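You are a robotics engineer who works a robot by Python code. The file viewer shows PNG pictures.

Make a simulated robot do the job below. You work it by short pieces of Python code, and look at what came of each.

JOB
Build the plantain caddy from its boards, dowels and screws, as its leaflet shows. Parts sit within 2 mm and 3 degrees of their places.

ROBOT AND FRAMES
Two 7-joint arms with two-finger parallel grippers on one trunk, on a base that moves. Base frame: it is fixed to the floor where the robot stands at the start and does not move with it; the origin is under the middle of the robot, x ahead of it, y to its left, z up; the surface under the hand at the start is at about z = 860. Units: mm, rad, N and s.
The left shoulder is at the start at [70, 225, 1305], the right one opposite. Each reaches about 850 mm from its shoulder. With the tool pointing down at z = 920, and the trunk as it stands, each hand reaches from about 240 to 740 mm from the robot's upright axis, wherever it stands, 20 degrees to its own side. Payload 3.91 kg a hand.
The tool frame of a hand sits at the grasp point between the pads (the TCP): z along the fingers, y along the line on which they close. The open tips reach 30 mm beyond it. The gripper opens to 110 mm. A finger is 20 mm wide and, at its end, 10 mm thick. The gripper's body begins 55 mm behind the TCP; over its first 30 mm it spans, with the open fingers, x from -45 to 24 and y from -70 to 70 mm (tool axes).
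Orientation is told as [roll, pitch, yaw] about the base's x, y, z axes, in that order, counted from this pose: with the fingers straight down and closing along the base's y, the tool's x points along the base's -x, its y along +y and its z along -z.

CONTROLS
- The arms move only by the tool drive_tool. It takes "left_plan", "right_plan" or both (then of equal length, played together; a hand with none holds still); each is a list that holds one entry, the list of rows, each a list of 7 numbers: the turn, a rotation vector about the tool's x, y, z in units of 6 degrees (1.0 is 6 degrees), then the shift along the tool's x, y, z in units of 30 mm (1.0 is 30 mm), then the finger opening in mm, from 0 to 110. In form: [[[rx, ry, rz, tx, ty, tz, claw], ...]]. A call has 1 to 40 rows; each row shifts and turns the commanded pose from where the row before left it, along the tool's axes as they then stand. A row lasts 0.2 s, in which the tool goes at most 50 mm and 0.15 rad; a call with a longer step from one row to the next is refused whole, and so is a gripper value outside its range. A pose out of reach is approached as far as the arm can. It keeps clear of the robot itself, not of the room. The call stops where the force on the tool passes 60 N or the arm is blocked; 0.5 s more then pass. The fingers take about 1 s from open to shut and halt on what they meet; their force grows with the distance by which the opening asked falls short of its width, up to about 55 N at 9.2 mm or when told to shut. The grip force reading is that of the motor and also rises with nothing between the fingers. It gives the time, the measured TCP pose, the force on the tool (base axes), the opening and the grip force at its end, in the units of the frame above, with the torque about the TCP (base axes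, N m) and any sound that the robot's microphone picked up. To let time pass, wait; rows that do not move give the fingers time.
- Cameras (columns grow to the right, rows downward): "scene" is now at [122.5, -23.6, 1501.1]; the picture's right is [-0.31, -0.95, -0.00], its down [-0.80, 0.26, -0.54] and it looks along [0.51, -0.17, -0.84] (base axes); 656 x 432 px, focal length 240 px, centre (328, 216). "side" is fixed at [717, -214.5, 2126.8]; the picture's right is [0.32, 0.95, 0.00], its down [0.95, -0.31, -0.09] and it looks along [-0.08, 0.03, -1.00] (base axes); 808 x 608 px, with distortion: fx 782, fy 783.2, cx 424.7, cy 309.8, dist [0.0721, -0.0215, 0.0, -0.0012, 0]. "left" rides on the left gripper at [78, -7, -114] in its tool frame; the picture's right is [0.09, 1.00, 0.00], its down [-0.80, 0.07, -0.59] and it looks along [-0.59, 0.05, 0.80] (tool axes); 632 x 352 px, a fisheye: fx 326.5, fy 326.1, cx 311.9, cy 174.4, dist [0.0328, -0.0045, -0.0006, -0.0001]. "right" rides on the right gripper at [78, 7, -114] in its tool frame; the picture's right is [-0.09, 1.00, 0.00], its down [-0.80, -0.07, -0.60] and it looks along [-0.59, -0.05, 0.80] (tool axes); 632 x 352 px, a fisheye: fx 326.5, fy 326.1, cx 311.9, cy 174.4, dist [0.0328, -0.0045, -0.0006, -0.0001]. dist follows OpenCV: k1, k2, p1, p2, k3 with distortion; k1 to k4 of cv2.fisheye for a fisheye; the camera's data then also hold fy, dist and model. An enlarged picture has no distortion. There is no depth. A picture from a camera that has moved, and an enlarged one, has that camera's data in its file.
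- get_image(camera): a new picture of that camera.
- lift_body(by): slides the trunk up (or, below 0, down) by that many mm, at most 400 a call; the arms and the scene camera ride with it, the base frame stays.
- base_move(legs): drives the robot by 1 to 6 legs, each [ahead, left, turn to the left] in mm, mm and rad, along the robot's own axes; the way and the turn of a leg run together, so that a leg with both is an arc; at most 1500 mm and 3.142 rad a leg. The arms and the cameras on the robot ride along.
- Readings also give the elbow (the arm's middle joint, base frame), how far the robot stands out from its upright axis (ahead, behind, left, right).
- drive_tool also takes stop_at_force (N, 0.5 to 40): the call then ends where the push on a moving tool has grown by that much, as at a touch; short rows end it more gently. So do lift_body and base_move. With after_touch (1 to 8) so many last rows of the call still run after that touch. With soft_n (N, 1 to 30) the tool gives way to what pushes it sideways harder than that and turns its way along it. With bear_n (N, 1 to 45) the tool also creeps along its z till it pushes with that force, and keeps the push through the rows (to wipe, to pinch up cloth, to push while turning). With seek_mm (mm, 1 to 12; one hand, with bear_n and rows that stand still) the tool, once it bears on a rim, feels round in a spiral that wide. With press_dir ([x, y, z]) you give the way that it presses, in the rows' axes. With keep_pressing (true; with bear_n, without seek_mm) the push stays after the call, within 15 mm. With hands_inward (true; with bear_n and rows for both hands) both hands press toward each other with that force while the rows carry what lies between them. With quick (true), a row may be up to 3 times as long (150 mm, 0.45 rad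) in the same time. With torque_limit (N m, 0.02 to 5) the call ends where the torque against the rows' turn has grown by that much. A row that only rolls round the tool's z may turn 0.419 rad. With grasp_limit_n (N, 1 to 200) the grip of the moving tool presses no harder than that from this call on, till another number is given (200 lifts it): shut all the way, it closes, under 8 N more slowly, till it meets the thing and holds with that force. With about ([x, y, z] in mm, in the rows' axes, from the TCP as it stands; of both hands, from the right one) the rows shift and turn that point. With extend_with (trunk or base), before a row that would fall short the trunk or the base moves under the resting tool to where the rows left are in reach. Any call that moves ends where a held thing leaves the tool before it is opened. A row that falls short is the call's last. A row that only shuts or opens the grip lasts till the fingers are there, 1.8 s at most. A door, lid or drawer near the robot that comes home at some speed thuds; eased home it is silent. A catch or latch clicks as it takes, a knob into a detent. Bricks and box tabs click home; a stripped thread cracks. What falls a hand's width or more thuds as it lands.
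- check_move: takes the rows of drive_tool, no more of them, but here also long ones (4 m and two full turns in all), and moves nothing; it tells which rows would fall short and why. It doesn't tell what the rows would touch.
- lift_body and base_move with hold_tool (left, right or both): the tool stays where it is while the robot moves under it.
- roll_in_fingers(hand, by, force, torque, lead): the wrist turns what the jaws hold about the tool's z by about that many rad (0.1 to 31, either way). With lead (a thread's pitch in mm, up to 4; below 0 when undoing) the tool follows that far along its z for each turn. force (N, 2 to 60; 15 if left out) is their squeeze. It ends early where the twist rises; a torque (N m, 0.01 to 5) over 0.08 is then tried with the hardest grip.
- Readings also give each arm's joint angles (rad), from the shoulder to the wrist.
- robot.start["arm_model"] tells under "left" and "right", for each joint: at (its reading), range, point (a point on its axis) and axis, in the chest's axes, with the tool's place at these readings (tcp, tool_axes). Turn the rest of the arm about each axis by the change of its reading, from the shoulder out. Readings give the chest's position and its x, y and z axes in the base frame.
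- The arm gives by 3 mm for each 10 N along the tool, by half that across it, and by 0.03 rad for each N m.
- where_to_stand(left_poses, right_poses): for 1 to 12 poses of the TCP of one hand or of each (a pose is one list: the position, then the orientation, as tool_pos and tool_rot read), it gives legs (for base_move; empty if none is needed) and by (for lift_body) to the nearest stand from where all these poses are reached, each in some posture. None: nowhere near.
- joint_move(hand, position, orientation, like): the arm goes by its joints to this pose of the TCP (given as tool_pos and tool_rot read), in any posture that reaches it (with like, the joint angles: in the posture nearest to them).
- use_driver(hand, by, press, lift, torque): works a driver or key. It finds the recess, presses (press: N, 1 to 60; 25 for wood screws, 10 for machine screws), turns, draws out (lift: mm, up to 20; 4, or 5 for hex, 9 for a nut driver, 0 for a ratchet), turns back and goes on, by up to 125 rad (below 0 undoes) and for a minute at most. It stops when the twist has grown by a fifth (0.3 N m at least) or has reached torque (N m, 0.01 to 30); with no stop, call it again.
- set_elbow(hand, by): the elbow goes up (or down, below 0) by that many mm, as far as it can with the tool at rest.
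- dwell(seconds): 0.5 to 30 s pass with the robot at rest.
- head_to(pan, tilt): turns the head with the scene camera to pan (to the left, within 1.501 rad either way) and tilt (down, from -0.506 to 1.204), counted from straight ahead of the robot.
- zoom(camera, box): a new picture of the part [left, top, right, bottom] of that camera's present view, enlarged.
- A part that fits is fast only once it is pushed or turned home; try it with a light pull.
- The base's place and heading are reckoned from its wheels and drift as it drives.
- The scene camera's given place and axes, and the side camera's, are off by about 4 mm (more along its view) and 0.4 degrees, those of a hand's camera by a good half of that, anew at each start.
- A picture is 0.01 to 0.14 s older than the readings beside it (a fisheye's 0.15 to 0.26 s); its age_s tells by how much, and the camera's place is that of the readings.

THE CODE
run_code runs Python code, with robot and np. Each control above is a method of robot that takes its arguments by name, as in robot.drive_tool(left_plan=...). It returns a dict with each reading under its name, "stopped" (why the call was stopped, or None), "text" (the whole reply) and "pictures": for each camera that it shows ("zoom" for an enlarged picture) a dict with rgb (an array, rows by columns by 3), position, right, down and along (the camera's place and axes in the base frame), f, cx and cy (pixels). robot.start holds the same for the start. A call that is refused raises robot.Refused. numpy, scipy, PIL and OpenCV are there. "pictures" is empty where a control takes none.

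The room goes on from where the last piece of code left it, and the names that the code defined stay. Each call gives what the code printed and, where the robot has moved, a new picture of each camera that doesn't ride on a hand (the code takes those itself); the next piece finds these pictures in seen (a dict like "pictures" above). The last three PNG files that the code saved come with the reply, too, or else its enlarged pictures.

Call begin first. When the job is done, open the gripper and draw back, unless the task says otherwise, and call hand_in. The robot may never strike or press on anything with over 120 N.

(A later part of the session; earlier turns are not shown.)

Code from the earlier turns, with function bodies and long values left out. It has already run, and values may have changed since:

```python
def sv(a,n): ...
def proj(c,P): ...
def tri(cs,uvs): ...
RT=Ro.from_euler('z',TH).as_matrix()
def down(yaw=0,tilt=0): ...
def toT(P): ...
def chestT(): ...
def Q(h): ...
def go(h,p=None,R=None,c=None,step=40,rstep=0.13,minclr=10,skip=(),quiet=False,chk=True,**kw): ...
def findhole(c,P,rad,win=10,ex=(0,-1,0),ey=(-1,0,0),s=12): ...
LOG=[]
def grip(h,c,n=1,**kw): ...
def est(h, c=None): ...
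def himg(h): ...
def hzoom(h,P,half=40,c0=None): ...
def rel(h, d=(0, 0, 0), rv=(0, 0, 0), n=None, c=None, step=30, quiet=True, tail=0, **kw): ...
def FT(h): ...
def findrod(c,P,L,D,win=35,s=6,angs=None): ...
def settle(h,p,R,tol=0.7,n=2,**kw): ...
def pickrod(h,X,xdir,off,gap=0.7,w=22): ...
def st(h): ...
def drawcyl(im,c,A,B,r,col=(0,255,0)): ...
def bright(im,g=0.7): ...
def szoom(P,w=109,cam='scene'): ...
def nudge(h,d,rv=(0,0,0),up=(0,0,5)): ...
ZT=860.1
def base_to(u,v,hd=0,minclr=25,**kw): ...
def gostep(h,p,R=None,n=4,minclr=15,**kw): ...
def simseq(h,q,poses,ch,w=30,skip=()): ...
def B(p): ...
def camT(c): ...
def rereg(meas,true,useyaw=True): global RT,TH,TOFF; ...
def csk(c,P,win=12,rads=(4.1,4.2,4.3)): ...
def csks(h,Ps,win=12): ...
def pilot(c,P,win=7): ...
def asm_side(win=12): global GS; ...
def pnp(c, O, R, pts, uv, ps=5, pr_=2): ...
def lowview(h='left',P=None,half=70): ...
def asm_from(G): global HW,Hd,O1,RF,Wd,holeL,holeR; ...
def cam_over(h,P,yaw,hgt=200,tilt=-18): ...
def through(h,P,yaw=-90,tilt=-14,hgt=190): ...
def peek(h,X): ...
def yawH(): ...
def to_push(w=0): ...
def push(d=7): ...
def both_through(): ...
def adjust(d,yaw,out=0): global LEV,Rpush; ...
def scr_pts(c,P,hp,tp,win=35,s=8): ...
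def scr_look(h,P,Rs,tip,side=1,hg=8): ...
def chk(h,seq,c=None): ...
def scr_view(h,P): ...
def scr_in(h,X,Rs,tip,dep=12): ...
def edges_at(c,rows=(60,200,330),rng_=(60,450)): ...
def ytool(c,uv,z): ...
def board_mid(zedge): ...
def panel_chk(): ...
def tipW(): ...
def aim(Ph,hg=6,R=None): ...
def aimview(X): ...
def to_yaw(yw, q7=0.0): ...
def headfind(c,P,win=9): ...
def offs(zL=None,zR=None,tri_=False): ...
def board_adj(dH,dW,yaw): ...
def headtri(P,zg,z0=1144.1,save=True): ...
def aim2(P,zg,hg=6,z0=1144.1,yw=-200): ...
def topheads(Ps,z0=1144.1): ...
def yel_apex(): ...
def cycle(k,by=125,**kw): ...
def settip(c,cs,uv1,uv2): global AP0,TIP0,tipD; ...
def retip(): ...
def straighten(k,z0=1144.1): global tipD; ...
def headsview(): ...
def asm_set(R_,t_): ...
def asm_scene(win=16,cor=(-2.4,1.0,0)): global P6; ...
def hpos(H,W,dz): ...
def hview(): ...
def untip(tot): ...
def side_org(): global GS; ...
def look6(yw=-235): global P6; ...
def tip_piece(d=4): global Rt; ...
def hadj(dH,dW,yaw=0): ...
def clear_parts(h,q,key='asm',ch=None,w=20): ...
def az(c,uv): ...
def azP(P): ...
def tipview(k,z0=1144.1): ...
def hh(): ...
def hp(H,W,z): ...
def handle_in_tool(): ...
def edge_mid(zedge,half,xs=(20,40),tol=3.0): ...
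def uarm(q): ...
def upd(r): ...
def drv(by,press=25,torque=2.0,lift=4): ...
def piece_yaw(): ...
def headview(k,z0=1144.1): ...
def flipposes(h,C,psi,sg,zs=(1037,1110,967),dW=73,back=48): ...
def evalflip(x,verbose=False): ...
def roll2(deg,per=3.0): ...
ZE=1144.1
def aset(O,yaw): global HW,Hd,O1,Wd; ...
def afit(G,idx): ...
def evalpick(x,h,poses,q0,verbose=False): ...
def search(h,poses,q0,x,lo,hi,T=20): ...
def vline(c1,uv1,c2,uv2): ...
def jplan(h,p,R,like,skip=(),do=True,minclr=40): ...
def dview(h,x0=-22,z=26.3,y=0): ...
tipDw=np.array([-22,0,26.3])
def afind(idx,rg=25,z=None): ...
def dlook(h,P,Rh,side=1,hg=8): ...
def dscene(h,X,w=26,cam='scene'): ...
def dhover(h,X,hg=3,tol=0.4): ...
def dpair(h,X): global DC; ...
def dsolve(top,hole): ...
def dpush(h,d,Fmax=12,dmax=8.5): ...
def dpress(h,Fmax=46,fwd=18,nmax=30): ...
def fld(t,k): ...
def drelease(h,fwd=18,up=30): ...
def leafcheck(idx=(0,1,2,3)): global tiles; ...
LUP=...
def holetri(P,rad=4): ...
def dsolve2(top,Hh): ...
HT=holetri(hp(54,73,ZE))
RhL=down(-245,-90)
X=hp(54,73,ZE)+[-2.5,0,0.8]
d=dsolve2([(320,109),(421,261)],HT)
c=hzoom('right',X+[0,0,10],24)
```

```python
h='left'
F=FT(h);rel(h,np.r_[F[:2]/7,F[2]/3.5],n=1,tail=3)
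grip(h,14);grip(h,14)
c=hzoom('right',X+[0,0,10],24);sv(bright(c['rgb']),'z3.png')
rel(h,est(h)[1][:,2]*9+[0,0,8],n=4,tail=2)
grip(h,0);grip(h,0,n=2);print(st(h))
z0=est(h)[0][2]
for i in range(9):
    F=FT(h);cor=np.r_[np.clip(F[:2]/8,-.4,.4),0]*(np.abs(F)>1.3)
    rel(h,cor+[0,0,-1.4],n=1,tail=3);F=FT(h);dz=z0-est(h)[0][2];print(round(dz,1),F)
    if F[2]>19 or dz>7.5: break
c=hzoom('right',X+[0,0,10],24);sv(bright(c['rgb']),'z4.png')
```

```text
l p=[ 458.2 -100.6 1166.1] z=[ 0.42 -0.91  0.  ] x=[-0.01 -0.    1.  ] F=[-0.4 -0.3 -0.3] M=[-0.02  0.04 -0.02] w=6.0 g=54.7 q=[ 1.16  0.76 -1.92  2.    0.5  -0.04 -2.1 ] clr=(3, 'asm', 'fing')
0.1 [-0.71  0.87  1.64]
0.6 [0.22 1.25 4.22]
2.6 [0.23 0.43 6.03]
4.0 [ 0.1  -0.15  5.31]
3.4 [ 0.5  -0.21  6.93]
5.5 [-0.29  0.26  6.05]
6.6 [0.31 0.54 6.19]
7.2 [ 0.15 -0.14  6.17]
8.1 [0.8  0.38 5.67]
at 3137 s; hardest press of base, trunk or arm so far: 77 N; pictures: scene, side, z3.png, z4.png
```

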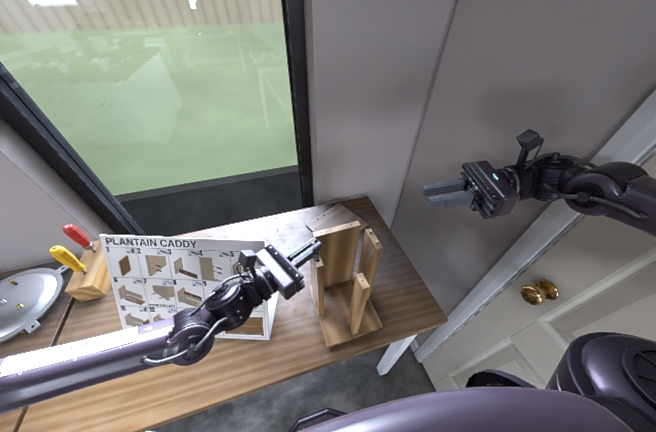

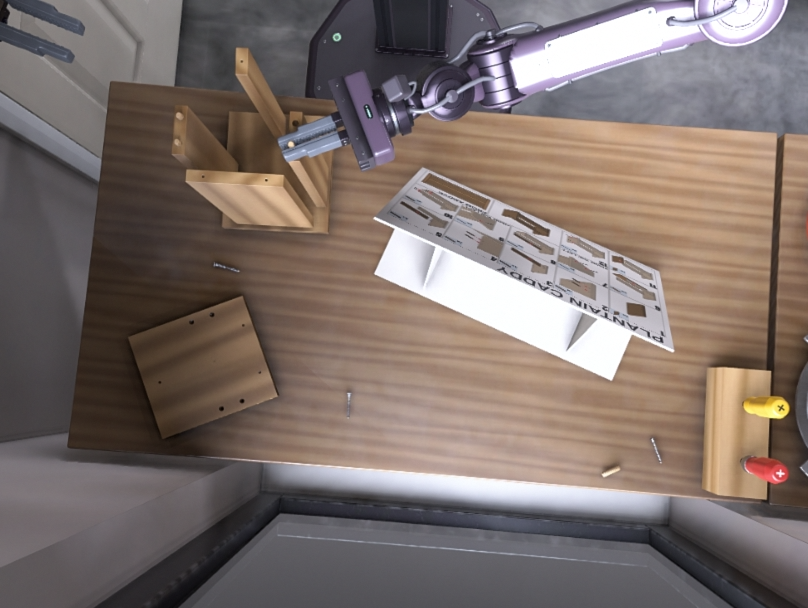

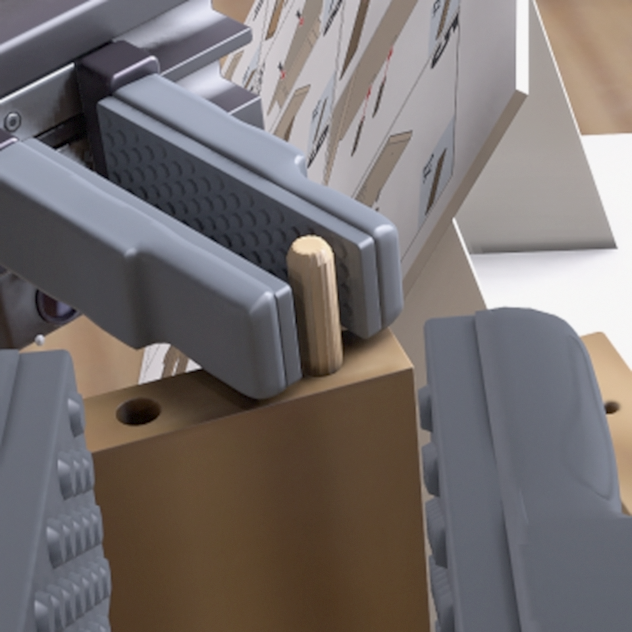

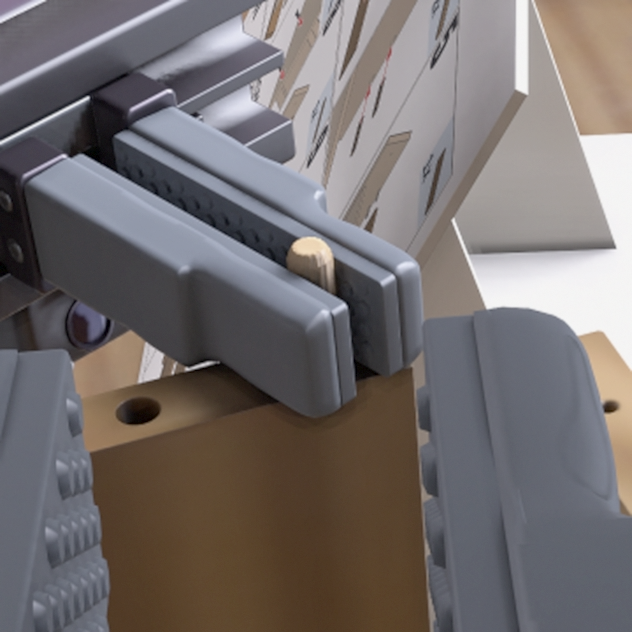

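```python
drelease('left',fwd=7,up=30)
c=hzoom('right',X+[0,0,10],24);sv(bright(c['rgb']),'z3.png')
dpress('left',Fmax=48,fwd=16)
rel('left',est('left')[1][:,2]*-45,n=3,tail=1)
c=szoom(hp(71,73,ZE+5),40);im=bright(c['rgb'])
for H in(54,): Xs=hp(H,73,ZE);drawcyl(im,c,Xs,Xs+[0,0,9.2],4)
sv(im,'z1.png')
```

```text
[ 0.77 -0.32  2.59]
[(np.float64(27.8), 1), (26.6, 0, 1, 5), (25.8, -1, 1, 8), (25.1, -1, 1, 11), (24.1, -1, 1, 13), (21.8, -1, 1, 15), (21.9, -2, 1, 17), (20.4, 0, 1, 19), (19.5, 0, 1, 22), (18.1, -1, 0, 25), (17.7, 0, 1, 27), (16.1, 1, 0, 29), (14.6, 3, 2, 32), (14.4, 1, 2, 34), (13.3, 0, 2, 36), (12.6, 0, 3, 38), (11.2, 0, 2, 42), (10.8, 1, 1, 43), (9.9, -1, 1, 45), (9.2, -1, 1, 47), (9.2, 0, 1, 47), (9.2, 0, 0, 49)] [0.22 2.4  0.  ]
at 3166 s; hardest press of base, trunk or arm so far: 77 N; pictures: scene, side, z3.png, z1.png
```

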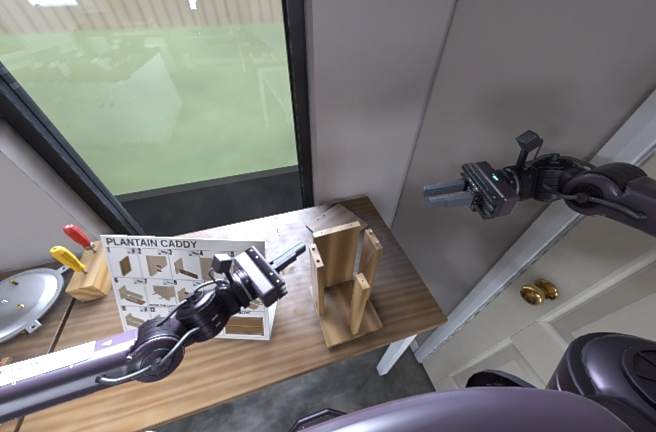

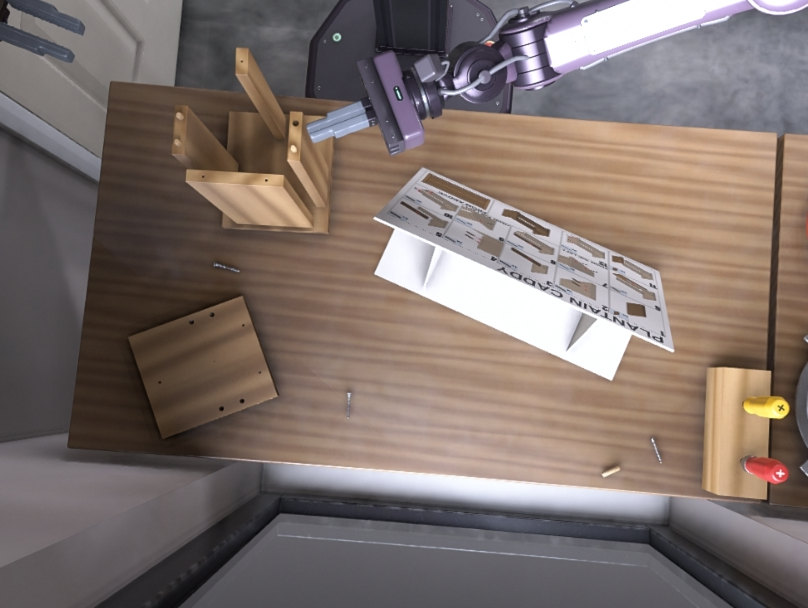

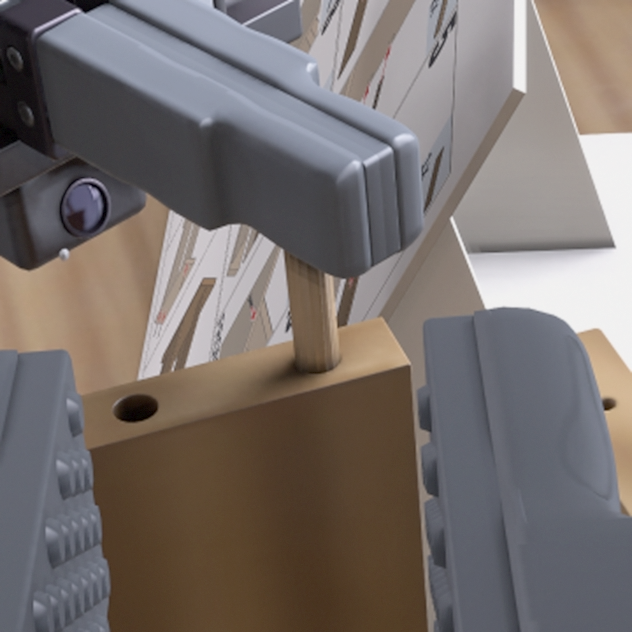

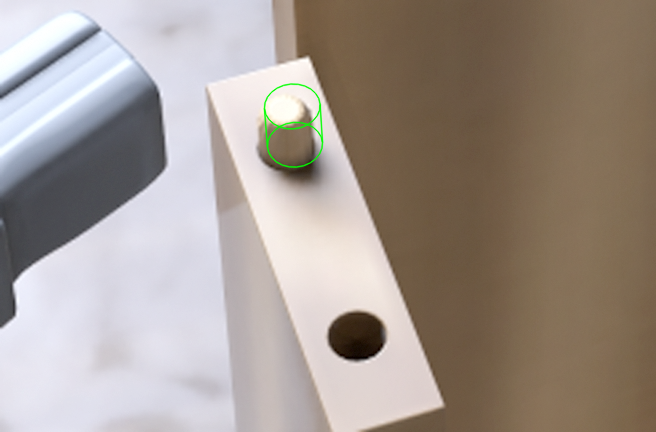

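```python
go('left',[430,0,1270],quiet=True)
go('left',B((440,270,1290)),down(-255,-75),c=22)
base_to(168,160,-30)
seq=[(np.array([760,230,1230.]),down(-240,-45)),(np.array([810,335,1120.]),down(-240,-8)),(np.array([835,375,1020.]),down(-242))]
print(chk('left',seq),simseq('left',Q('left'),seq,chestT(),22))
for p,R in seq: gostep('left',p,R,n=1,minclr=25)
c=himg('left');sv(c['rgb'],'z2.png');print(proj(c,[862,390,864]))
Pz=[862,390,ZT+4];c=hzoom('left',Pz,45);X,d,im=findrod(c,Pz,30,8);d=d*np.sign(d@down(-242)[:,0]);print(X,d,np.rad2deg(np.arctan2(d[1],d[0])));sv(im,'z1.png')
```

```text
l p=[ 453.4  246.6 1289.7] z=[ 0.25 -0.93 -0.26] x=[ 0.07 -0.25  0.97] F=[-0.5  0.1  0.1] M=[ 0.01 -0.01  0.01] w=22.2 g=0.0 q=[ 1.54  1.72 -1.58  1.99 -0.45  0.96 -1.99] clr=(202, 'leaf', 'fing')
base [163.3 159.  -29.7] (48, 'wall', 'upper', 'right') None
(16, 'every row is in reach') (array([ 1.46,  1.18, -1.77,  1.19, -1.28,  0.07, -2.11]), np.float64(0.0), (53, 'backL', 'body'), np.float64(0.03))
l p=[ 759.1  229.1 1229.8] z=[ 0.35 -0.61 -0.7 ] x=[ 0.35 -0.61  0.71] F=[-0.2  0.4 -0.6] M=[-0.    0.03  0.  ] w=22.2 g=0.1 q=[ 1.5   1.74 -1.39  2.11 -0.87  0.17 -1.64] clr=(127, 'leaf', 'blk')
l p=[ 809.9  334.8 1120.6] z=[ 0.07 -0.12 -0.99] x=[ 0.49 -0.86  0.14] F=[ 1.2 -0.9 -0.1] M=[ 0.01  0.02 -0.01] w=22.2 g=0.1 q=[ 1.4   1.36 -1.37  1.52 -1.47  0.01 -1.94] clr=(88, 'leaf', 'body')
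l p=[ 837.1  375.3 1021.1] z=[-0. -0. -1.] x=[ 0.47 -0.88  0.  ] F=[ 0.2  0.5 -0.5] M=[ 0.02 -0.05  0.01] w=22.2 g=0.0 q=[ 1.32  1.19 -1.56  1.18 -1.33  0.   -2.15] clr=(50, 'backL', 'body')
[277.46  55.25]
[866.07 381.97 864.1 ] [ 0.48 -0.87 -0.  ] -60.999999999997335
at 3178 s; hardest press of base, trunk or arm so far: 77 N; pictures: scene, side, z2.png, z1.png
```

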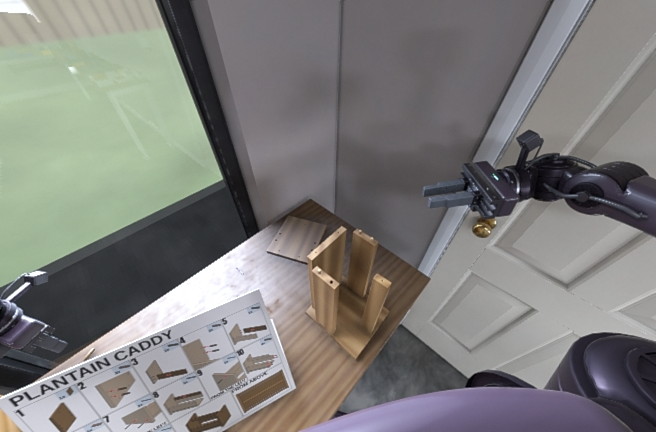

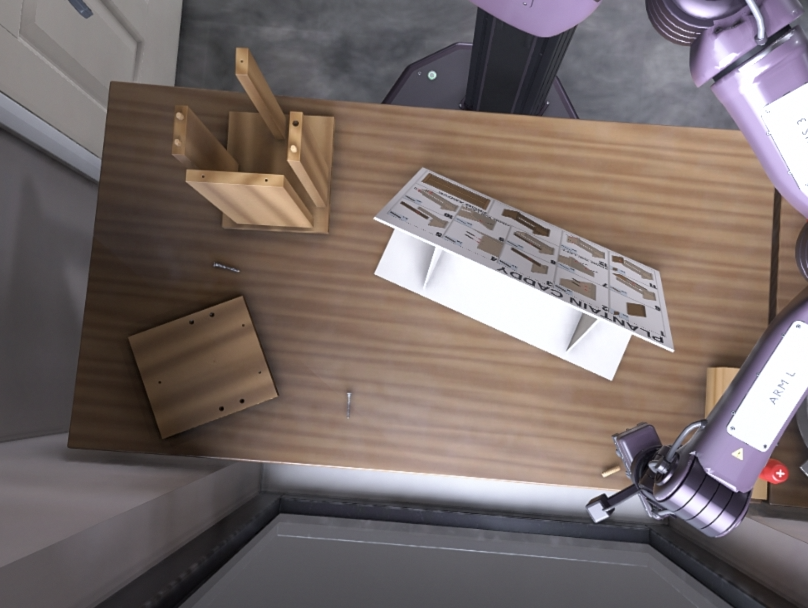

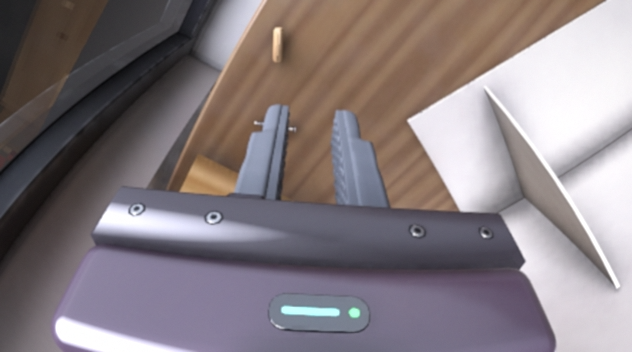

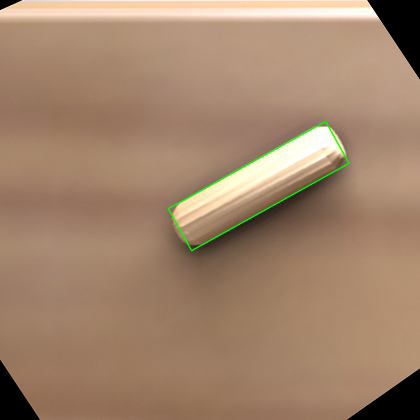

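```python
r=go('left',[X[0]-3,X[1]+5,935],down(-241),stop_at_force=6)
assert not r['stopped']
Pz=[*X[:2],ZT+4];c=hzoom('left',Pz,55);X,d,im=findrod(c,Pz,30,8);d=d*np.sign(d@down(-242)[:,0]);print(X,d,np.rad2deg(np.arctan2(d[1],d[0])));sv(im,'z2.png')
pickrod('left',X-0.5*d,d,7.0,gap=0.5,w=20)
ca=dview('left')
```

```text
l p=[861.5 387.7 933.5] z=[ 0.    0.01 -1.  ] x=[ 0.48 -0.87 -0.  ] F=[-0.5  0.2  0.6] M=[ 0.01 -0.01 -0.01] w=22.2 g=0.1 q=[ 1.18  0.99 -1.62  0.81 -1.14  0.09 -2.27] clr=(29, 'backL', 'body')
[865.31 382.3  864.1 ] [ 0.49 -0.87 -0.  ] -60.50000000001359
touch [868.08 375.59 890.61] True
grip 5.9 54.8 [-0.01  0.04 -0.03]
l p=[867.7 376.7 930.7] z=[ 0.  0. -1.] x=[ 0.49 -0.87  0.  ] F=[ 0.1 -0.7 -0.6] M=[ 0.    0.   -0.02] w=5.9 g=54.7 q=[ 1.18  0.94 -1.62  0.75 -1.14  0.11 -2.27] clr=(39, 'backL', 'body')
at 3189 s; hardest press of base, trunk or arm so far: 77 N; pictures: scene, side, z2.png, z1.png
```

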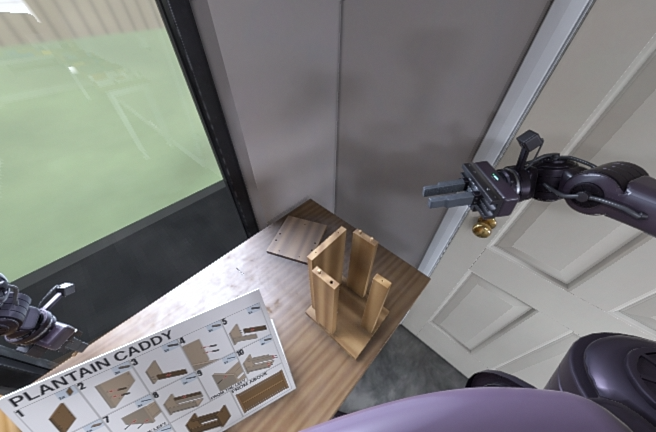

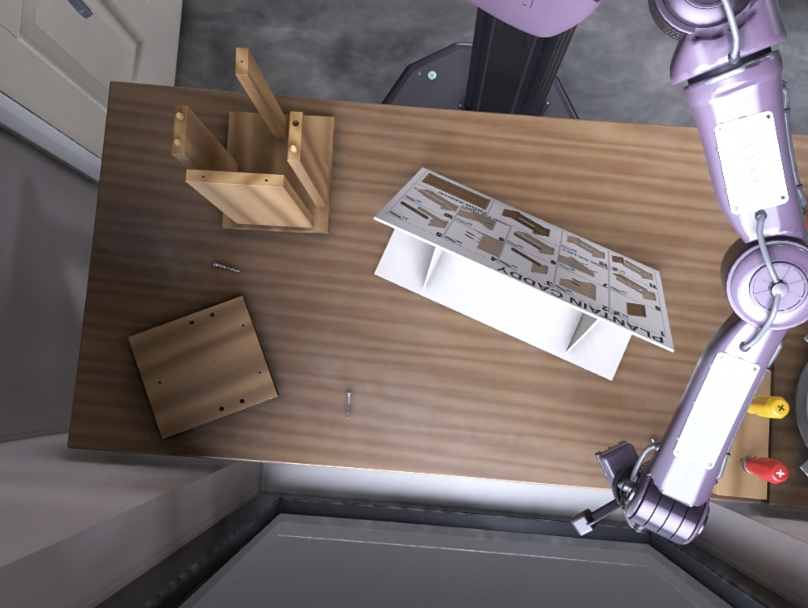

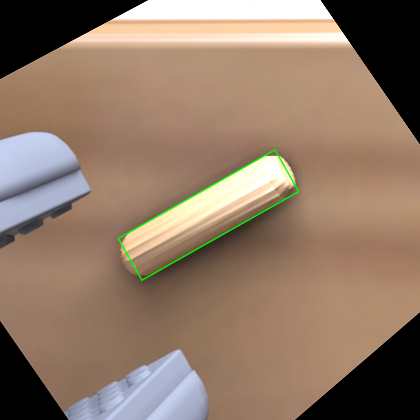

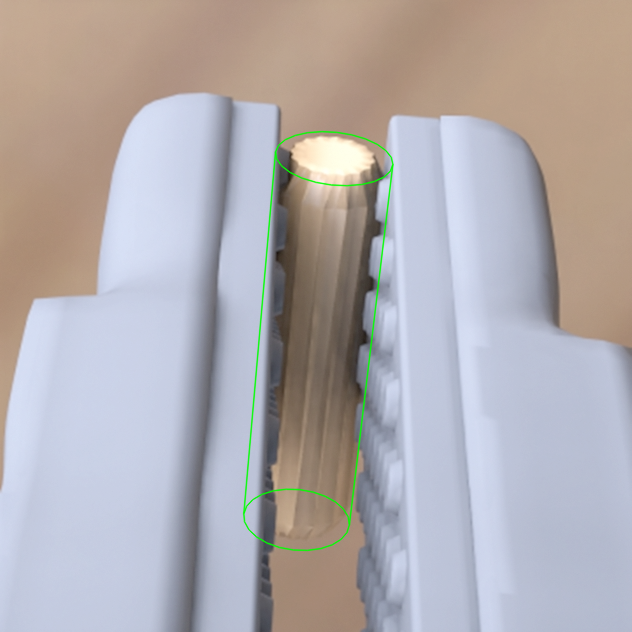

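```python
for p,R in[(np.array([835,370,1020.]),down(-240))]+[(np.array([805,330,1120.]),down(-240,-12))]+LUP[2:]: gostep('left',p,R,n=1,minclr=25)
base_to(10,-20,0)
afind([0,1,5,6])
HT=holetri(hp(88,73,ZE));X=hp(88,73,ZE)+[-2.8,1.0,0]
go('left',[420,-20,1260],RhL)
go('left',X+[0,0,30]-RhL@tipDw,RhL,minclr=0);settle('left',X+[0,0,20]-RhL@tipDw,RhL)
dhover('left',X,hg=4);dpair('left',X)
```

```text
l p=[ 834.9  370.3 1020.5] z=[ 0.  0. -1.] x=[ 0.49 -0.87  0.  ] F=[-0.5  0.4  0.4] M=[-0.01 -0.01  0.02] w=5.9 g=54.9 q=[ 1.31  1.19 -1.54  1.19 -1.33 -0.01 -2.11] clr=(57, 'backL', 'body')
l p=[ 805.8  330.1 1120.2] z=[ 0.1  -0.19 -0.98] x=[ 0.49 -0.85  0.21] F=[-0.2 -0.8  0. ] M=[ 0.03  0.   -0.01] w=5.9 g=54.9 q=[ 1.39  1.42 -1.38  1.59 -1.38  0.05 -1.93] clr=(82, 'leaf', 'body')
l p=[ 758.5  233.2 1230.3] z=[ 0.36 -0.61 -0.71] x=[ 0.35 -0.61  0.71] F=[-0.7  0.7  0.9] M=[ 0.04 -0.01  0.01] w=5.9 g=54.9 q=[ 1.4   1.76 -1.31  2.12 -0.85  0.17 -1.64] clr=(127, 'leaf', 'blk')
l p=[ 685.2  184.3 1289.5] z=[-0.17 -0.96 -0.21] x=[-0.03 -0.2   0.98] F=[ 0.7 -0.3  0.1] M=[-0.    0.01  0.03] w=5.9 g=55.3 q=[ 1.44  1.78 -1.55  2.03 -0.28  0.95 -1.9 ] clr=(134, 'leaf', 'blk')
base [ 12.2 -22.6  -0.4] (46, 'wall', 'upper', 'right') None
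shift [ 2. -2.  0.] 0.0 [(np.float64(1.62), np.float64(0.19)), (np.float64(1.74), np.float64(0.12)), (np.float64(4.12), np.float64(0.02)), (np.float64(1.67), np.float64(0.12))]
O [ 523.43 -192.58 1144.1 ] yaw 1.01 resid(H,W) [[0.39, 0.21], [-0.5, 0.11], [-0.04, -0.13], [0.14, -0.19]]
[(array([ 434.2, -121.3, 1144.1]), np.float64(4.12), np.float64(0.03)), (array([ 432.5, -111. , 1144.1]), np.float64(4.45), np.float64(0.47))]
tri [ 432.73 -115.98 1145.25] [5.07 5.07]
l p=[ 420.3  -21.5 1260. ] z=[ 0.42 -0.91 -0.  ] x=[ 0. -0.  1.] F=[ 0.6 -0.1 -0.6] M=[ 0.01 -0.02  0.01] w=5.9 g=55.1 q=[ 1.26  1.22 -1.79  2.4   0.28 -0.   -2.02] clr=(113, 'asm', 'fing')
l p=[ 420.6  -94.4 1196.3] z=[ 0.42 -0.91 -0.  ] x=[ 0. -0.  1.] F=[-0.4 -0.3  0.7] M=[-0.03 -0.03  0.  ] w=5.9 g=55.2 q=[ 1.08  0.87 -1.83  2.2   0.43 -0.11 -2.2 ] clr=(33, 'asm', 'fing')
err [ 0.77 -0.14 -2.74]
T [ 430.59 -120.02 1146.84]
at 3208 s; hardest press of base, trunk or arm so far: 77 N; pictures: scene, side, z0.png, z1.png, z2.png
```

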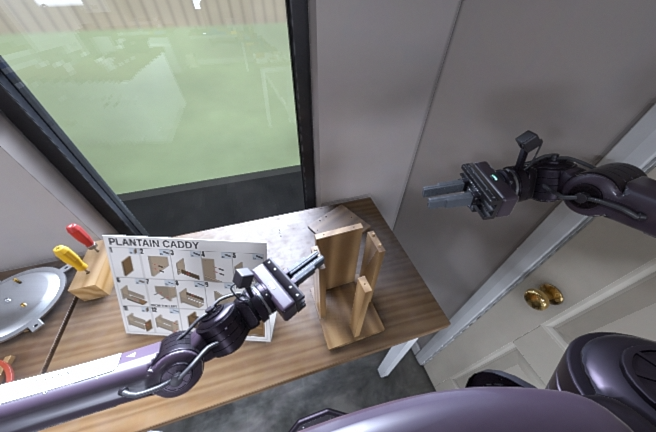

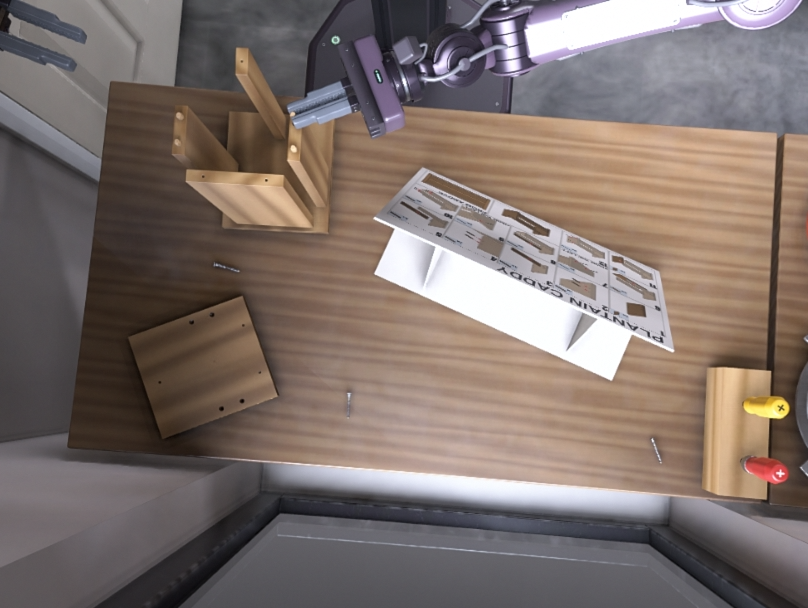

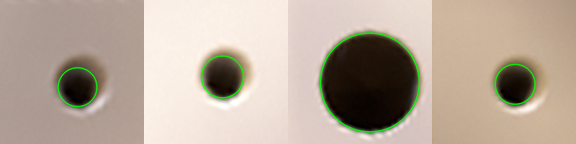

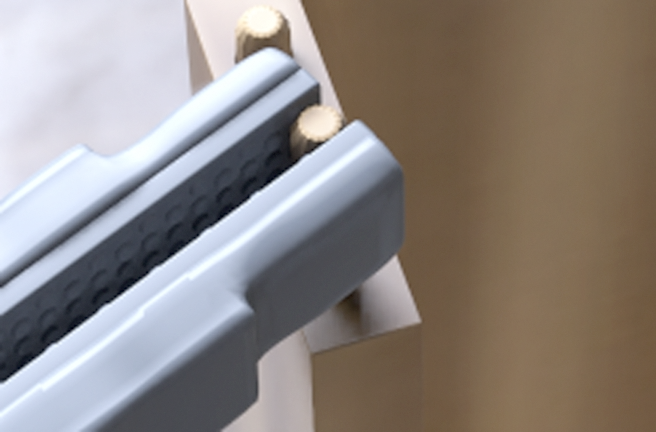

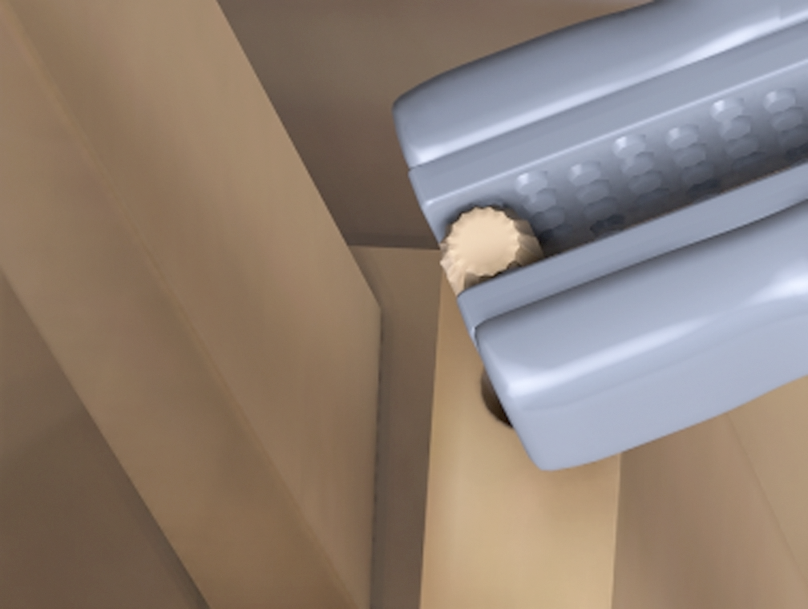

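```python
cs,T,Re=DC
HT,e=tri(cs,[proj(cs[0],[434.2,-121.3,1144.1]),(528,386)]);print(HT,e)
d=dsolve2([(320,121),(484,242)],HT)
c=hzoom('right',X+[0,0,10],24);sv(bright(c['rgb']),'z3.png')
c2=szoom(hp(71,80,ZE),70,'side');sv(c2['rgb'],'z2.png')
```

```text
[ 432.95 -116.46 1145.  ] [4.65 4.65]
hole-tip [ 1.09 -1.44 -2.7 ] [4.91 4.91]
at 3208 s; hardest press of base, trunk or arm so far: 77 N; pictures: z3.png, z2.png
```

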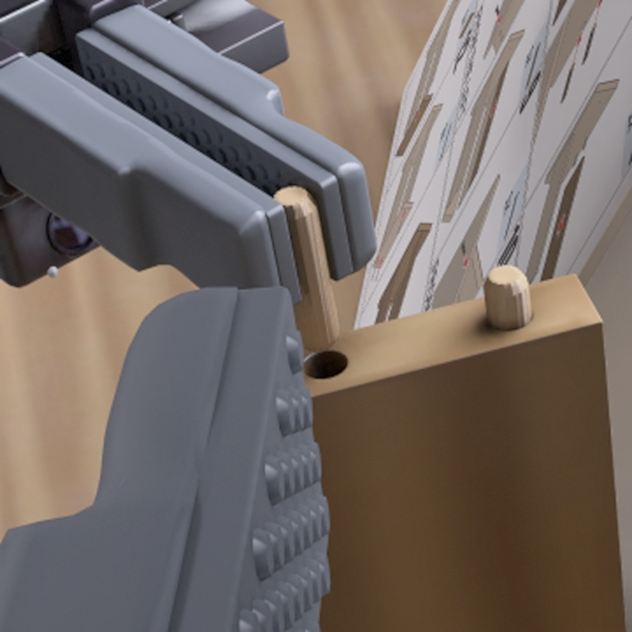

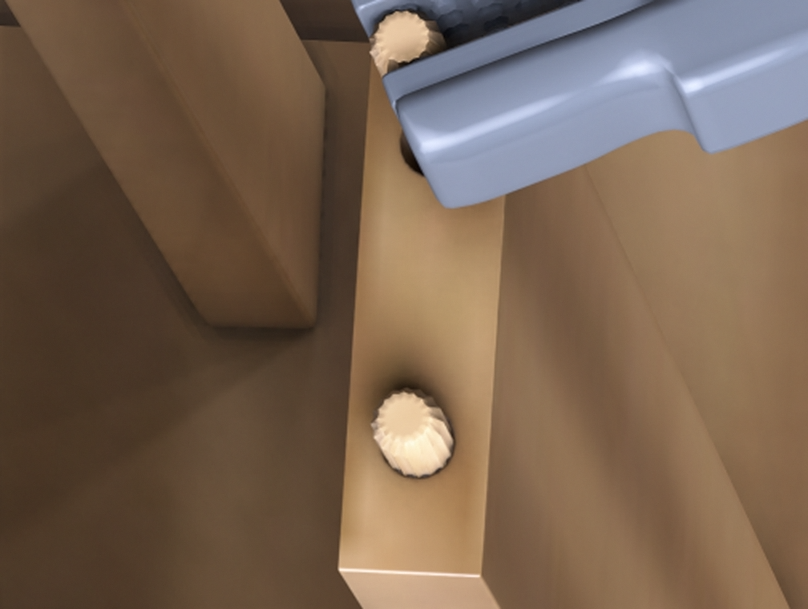

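```python
nudge('left',[d[0],d[1],0],up=(0,0,4));rel('left',tail=2)
c=hzoom('right',X+[0,0,10],24);sv(bright(c['rgb']),'z3.png')
dpair('left',X)
```

```text
T [ 432.75 -122.65 1147.24]
at 3210 s; hardest press of base, trunk or arm so far: 77 N; pictures: scene, side, z3.png, z1.png, z2.png
```

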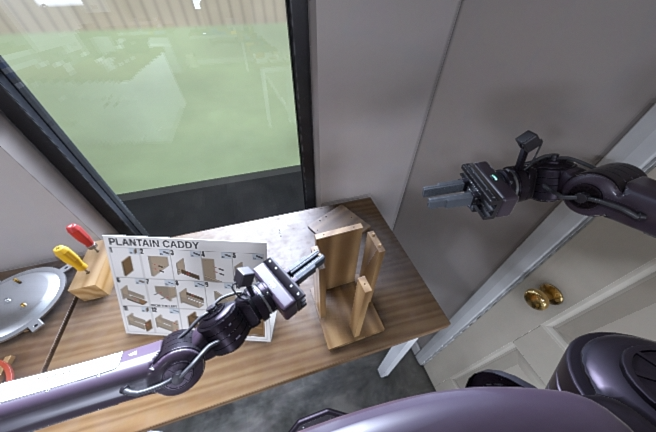

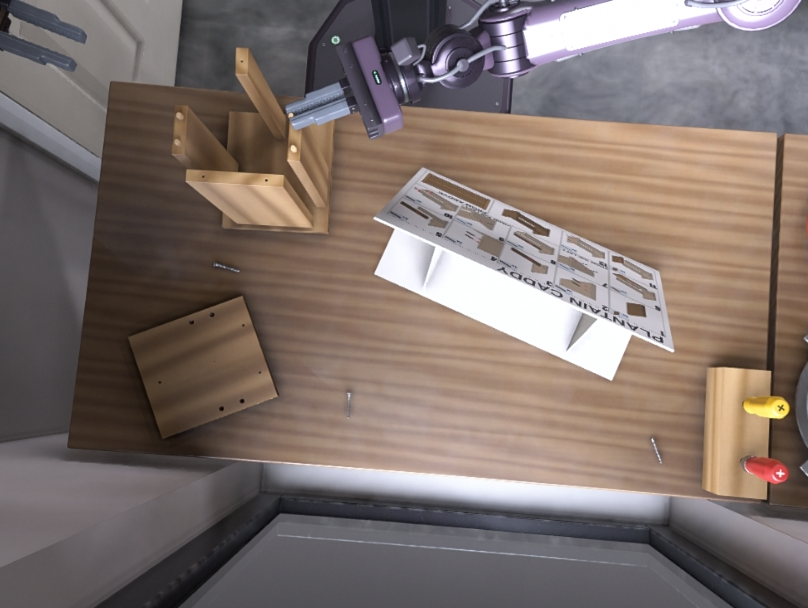

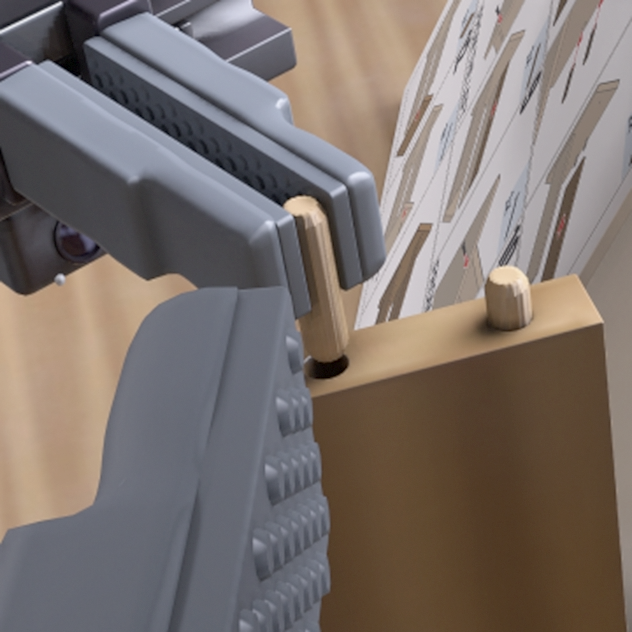

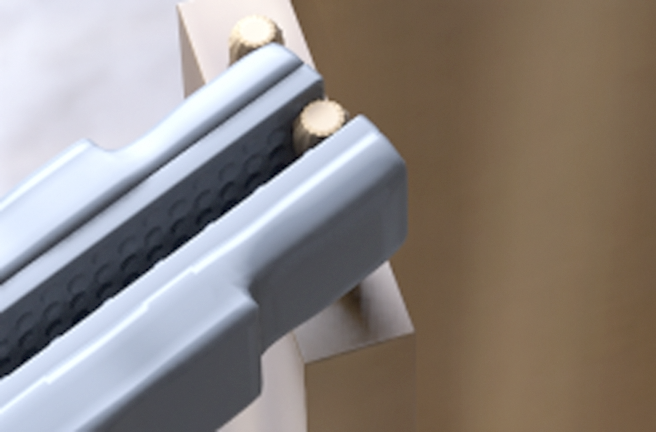

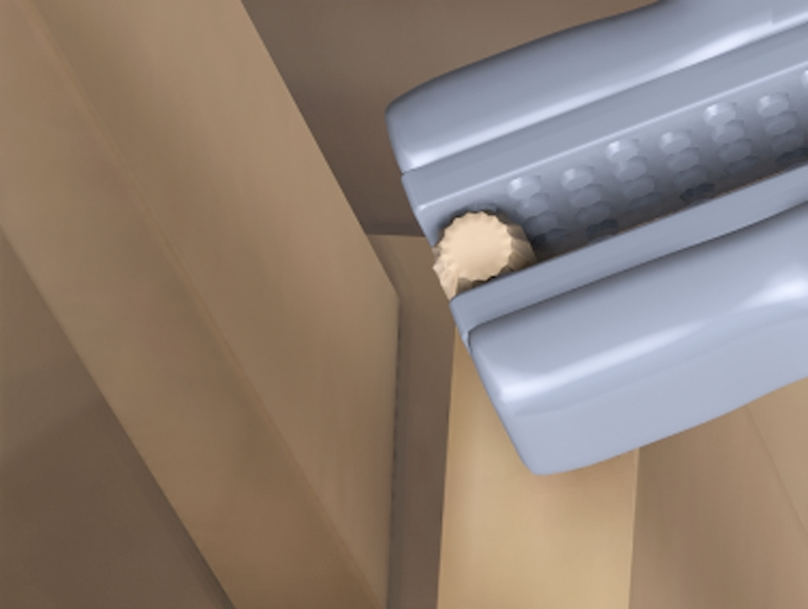

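```python
d=dsolve2([(323,116),(476,246)],HT)
assert np.hypot(*d[:2])<1.2
dep=dpush('left',d,Fmax=11.5,dmax=7.5)
c=hzoom('right',X+[0,0,10],24);sv(bright(c['rgb']),'z3.png')
```

```text
hole-tip [-0.44  0.35 -3.15] [4.84 4.84]
-2.1 [-0.15  0.25  0.19]
-0.3 [ 0.07 -0.25  0.03]
1.2 [ 0.14 -0.17 -0.19]
2.1 [0.24 0.07 0.01]
2.6 [-0.33 -0.9   2.56]
3.2 [-0.69 -0.51  3.6 ]
3.1 [0.28 0.2  4.71]
5.2 [-0.85  0.59  5.67]
5.2 [-1.85  1.75  6.84]
5.2 [-2.    2.27  7.3 ]
6.4 [-0.72  1.18  8.76]
6.9 [-0.84  1.    9.96]
7.9 [0.55 0.14 9.8 ]
at 3222 s; hardest press of base, trunk or arm so far: 77 N; pictures: scene, side, z3.png
```

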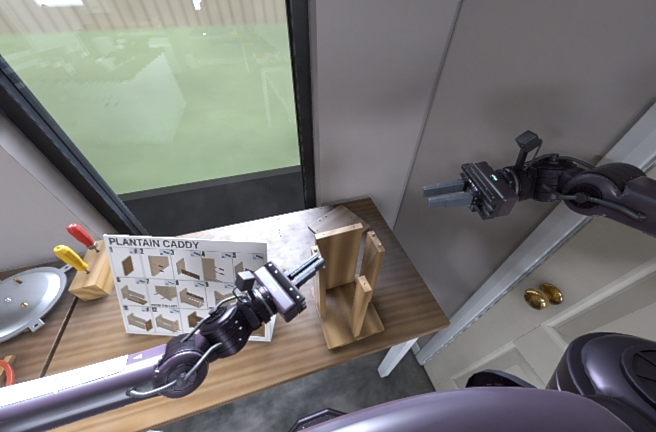

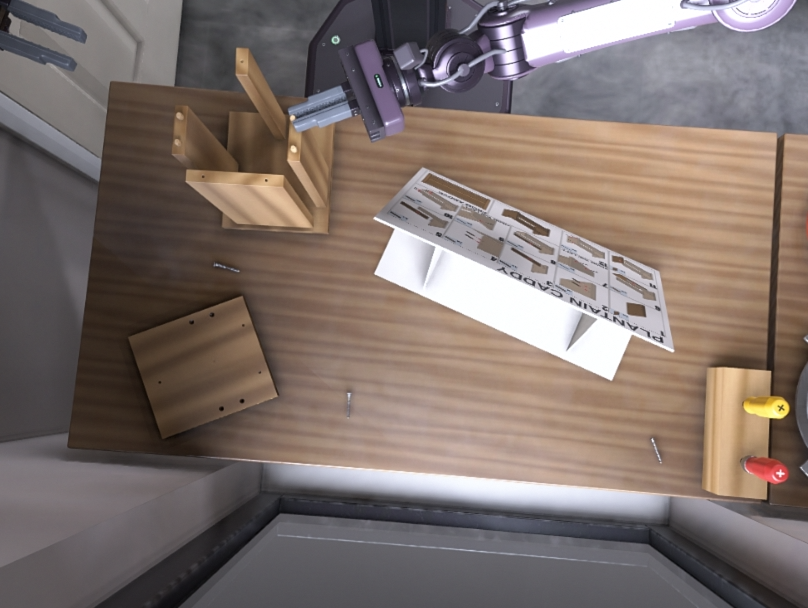

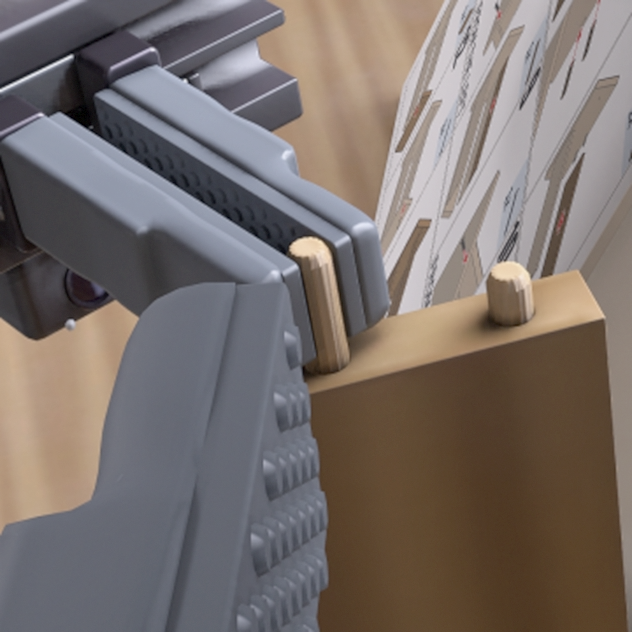

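```python
drelease('left',fwd=16,up=30)
c=hzoom('right',X+[0,0,10],24);sv(bright(c['rgb']),'z3.png')
dpress('left',Fmax=48,fwd=16)
rel('left',est('left')[1][:,2]*-70+[0,0,20],n=3,tail=1)
c=szoom(hp(80,0,ZE),130);sv(c['rgb'],'z1.png')
c=hzoom('right',hp(71,73,ZE+5),24);sv(bright(c['rgb']),'z2.png')
```

```text
[-0.37 -0.29  3.67]
  >> stops so far: 2, the hardest at 73 N | stopped in row 1 (left hand): the force on the tool passed its limit at 73 N (the readings are from after the stop); the commanded pose is now the measured one
Traceback (most recent call last):
  File "code292", line 3, in <module>
    dpress('left',Fmax=48,fwd=16)
    ~~~~~~^^^^^^^^^^^^^^^^^^^^^^^
  File "code265", line 8, in dpress
    rel(h,cor+[0,0,-min(2.5,max(0.7,(Fmax+1.5-F[2])/3.5))],n=1,tail=2);F=FT(h);log.append((float(round(zf(),1)),*[round(f) for f in F]))
    ~~~^^^^^^^^^^^^^^^^^^^^^^^^^^^^^^^^^^^^^^^^^^^^^^^^^^^^^^^^^^^^^^^
  File "code21", line 33, in rel
    if r['stopped'] and 'stop_at_force' not in kw and 'bear_n' not in kw: raise Stop(r['stopped'])
                                                                          ^^^^^^^^^^^^^^^^^^^^^^^^
Stop: stopped in row 1 (left hand): the force on the tool passed its limit at 73 N (the readings are from after the stop); the commanded pose is now the measured one
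at 3241 s; hardest force stop 73 N; hardest press of base, trunk or arm so far: 77 N; pictures: scene, side, z3.png
```

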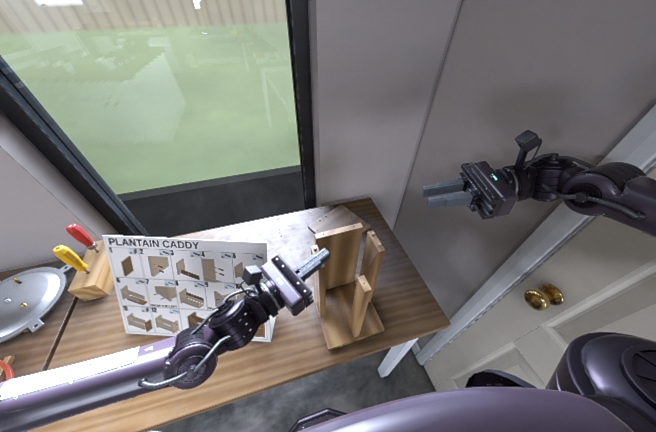

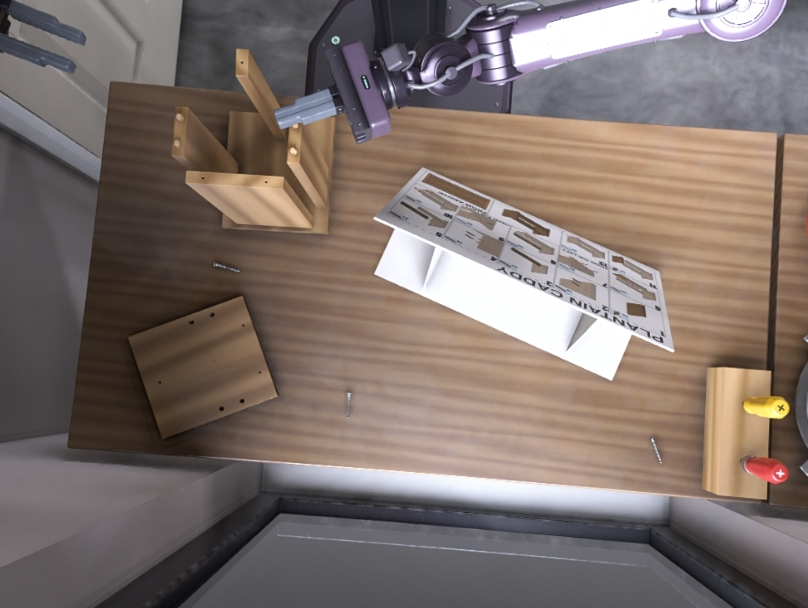

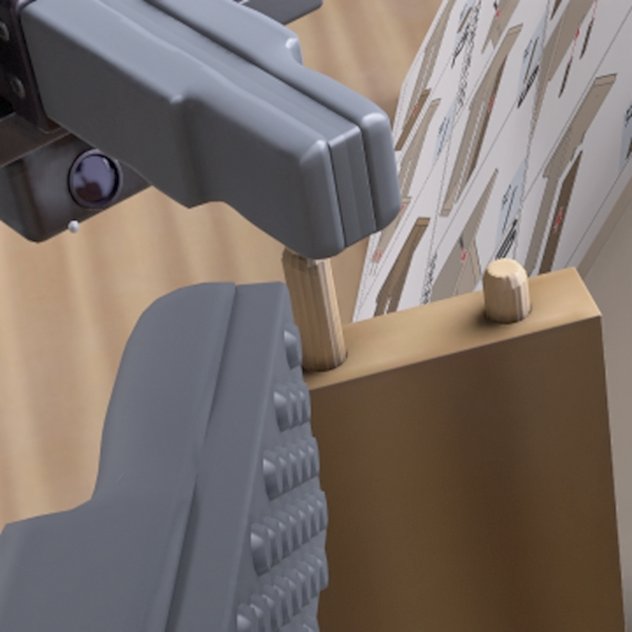

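```python
for t in LOG[-16:]:
    print(fld(t,'clock'),np.round(toT(fld(t,'left_tool_pos')),1),np.round(np.array(fld(t,'left_force'))@RT,1),fld(t,'left_moment'),fld(t,'left_joint angles'),fld(t,'chest position')[2])
print(st('left'))
c=hzoom('right',X+[0,0,10],24);sv(bright(c['rgb']),'z3.png')
sv(szoom(hp(80,0,1000),200)['rgb'],'z1.png')
```

```text
3226.7 [ 421.4  -95.5 1187.1] [0.1 0.3 0.3] [0.02, -0.04, -0.01] [1.07, 0.852, -1.84, 2.175, 0.45, -0.089, -2.204] 1387.5
3227.7 [ 426.6 -110.4 1187.7] [-0.3 -0.8 -0.4] [0.0, -0.01, 0.0] [1.068, 0.798, -1.822, 2.14, 0.443, -0.113, -2.194] 1387.5
3230.7 [ 427.9 -110.2 1178.9] [-1.3 -0.9  0. ] [-0.02, 0.0, -0.01] [1.068, 0.785, -1.847, 2.115, 0.466, -0.098, -2.199] 1387.1
3231.4 [ 427.4 -110.2 1178.4] [-1.4 -0.4  3.3] [-0.1, 0.02, -0.08] [1.065, 0.785, -1.847, 2.115, 0.469, -0.096, -2.203] 1387.2
3232.1 [ 427.4 -110.  1179.1] [-0.5  2.   5.2] [-0.04, 0.0, -0.05] [1.061, 0.782, -1.847, 2.11, 0.473, -0.093, -2.204] 1388.4
3232.8 [ 424.5 -110.8 1179.3] [-1.2  0.6 10.4] [-0.11, 0.0, 0.02] [1.058, 0.782, -1.847, 2.107, 0.48, -0.082, -2.208] 1389.0
3233.5 [ 426.8 -110.4 1178.7] [-0.1  1.5 12.9] [-0.15, 0.0, -0.03] [1.052, 0.777, -1.847, 2.101, 0.485, -0.079, -2.21] 1389.0
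3234.2 [ 427.2 -109.9 1177.2] [-0.7  0.8 14.3] [-0.16, 0.0, 0.0] [1.049, 0.777, -1.848, 2.098, 0.489, -0.072, -2.213] 1389.0
3235.0 [ 424.7 -110.2 1174.8] [-3.1  1.8 18.1] [-0.24, -0.02, 0.03] [1.044, 0.775, -1.85, 2.093, 0.494, -0.066, -2.215] 1387.0
3235.8 [ 427.4 -109.6 1173.4] [ 0.7  1.4 20.3] [-0.25, 0.01, 0.07] [1.04, 0.771, -1.848, 2.084, 0.499, -0.063, -2.217] 1388.1
3236.6 [ 427.1 -110.8 1173.6] [ 1.1 -0.5 22. ] [-0.26, -0.01, 0.12] [1.037, 0.77, -1.848, 2.082, 0.503, -0.059, -2.22] 1388.1
3237.4 [ 428.2 -112.1 1171.9] [ 2.9 -0.1 24.9] [-0.21, -0.03, 0.0] [1.031, 0.766, -1.848, 2.075, 0.508, -0.051, -2.222] 1388.1
3238.5 [ 427.4 -111.7 1171.7] [ 0.2 -2.3 27.4] [-0.27, 0.01, 0.0] [1.028, 0.764, -1.85, 2.07, 0.511, -0.044, -2.224] 1388.1
3239.6 [ 422.3 -112.  1170.3] [-5.6  0.3 29. ] [-0.31, -0.02, -0.06] [1.025, 0.763, -1.852, 2.068, 0.511, -0.037, -2.227] 1388.8
3240.3 [ 422.7 -111.7 1170. ] [-2.7 -0.3 32. ] [-0.36, -0.02, -0.06] [1.021, 0.761, -1.854, 2.063, 0.518, -0.031, -2.231] 1388.8
3241.0 [ 425.5 -113.8 1169. ] [-3.4  0.3  2.5] [0.04, 0.0, 0.0] [1.018, 0.763, -1.85, 2.07, 0.517, -0.026, -2.238] 1387.2
l p=[ 425.5 -113.8 1169. ] z=[ 0.41 -0.91  0.05] x=[-0.02  0.04  1.  ] F=[-3.4  0.3  2.5] M=[0.04 0.02 0.  ] w=0.1 g=41.9 q=[ 1.02  0.76 -1.85  2.07  0.52 -0.03 -2.24] clr=(6, 'asm', 'fing') STOP stopped in row 1 (left hand): the force
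at 3242 s; hardest press of base, trunk or arm so far: 77 N; pictures: z3.png, z1.png
```

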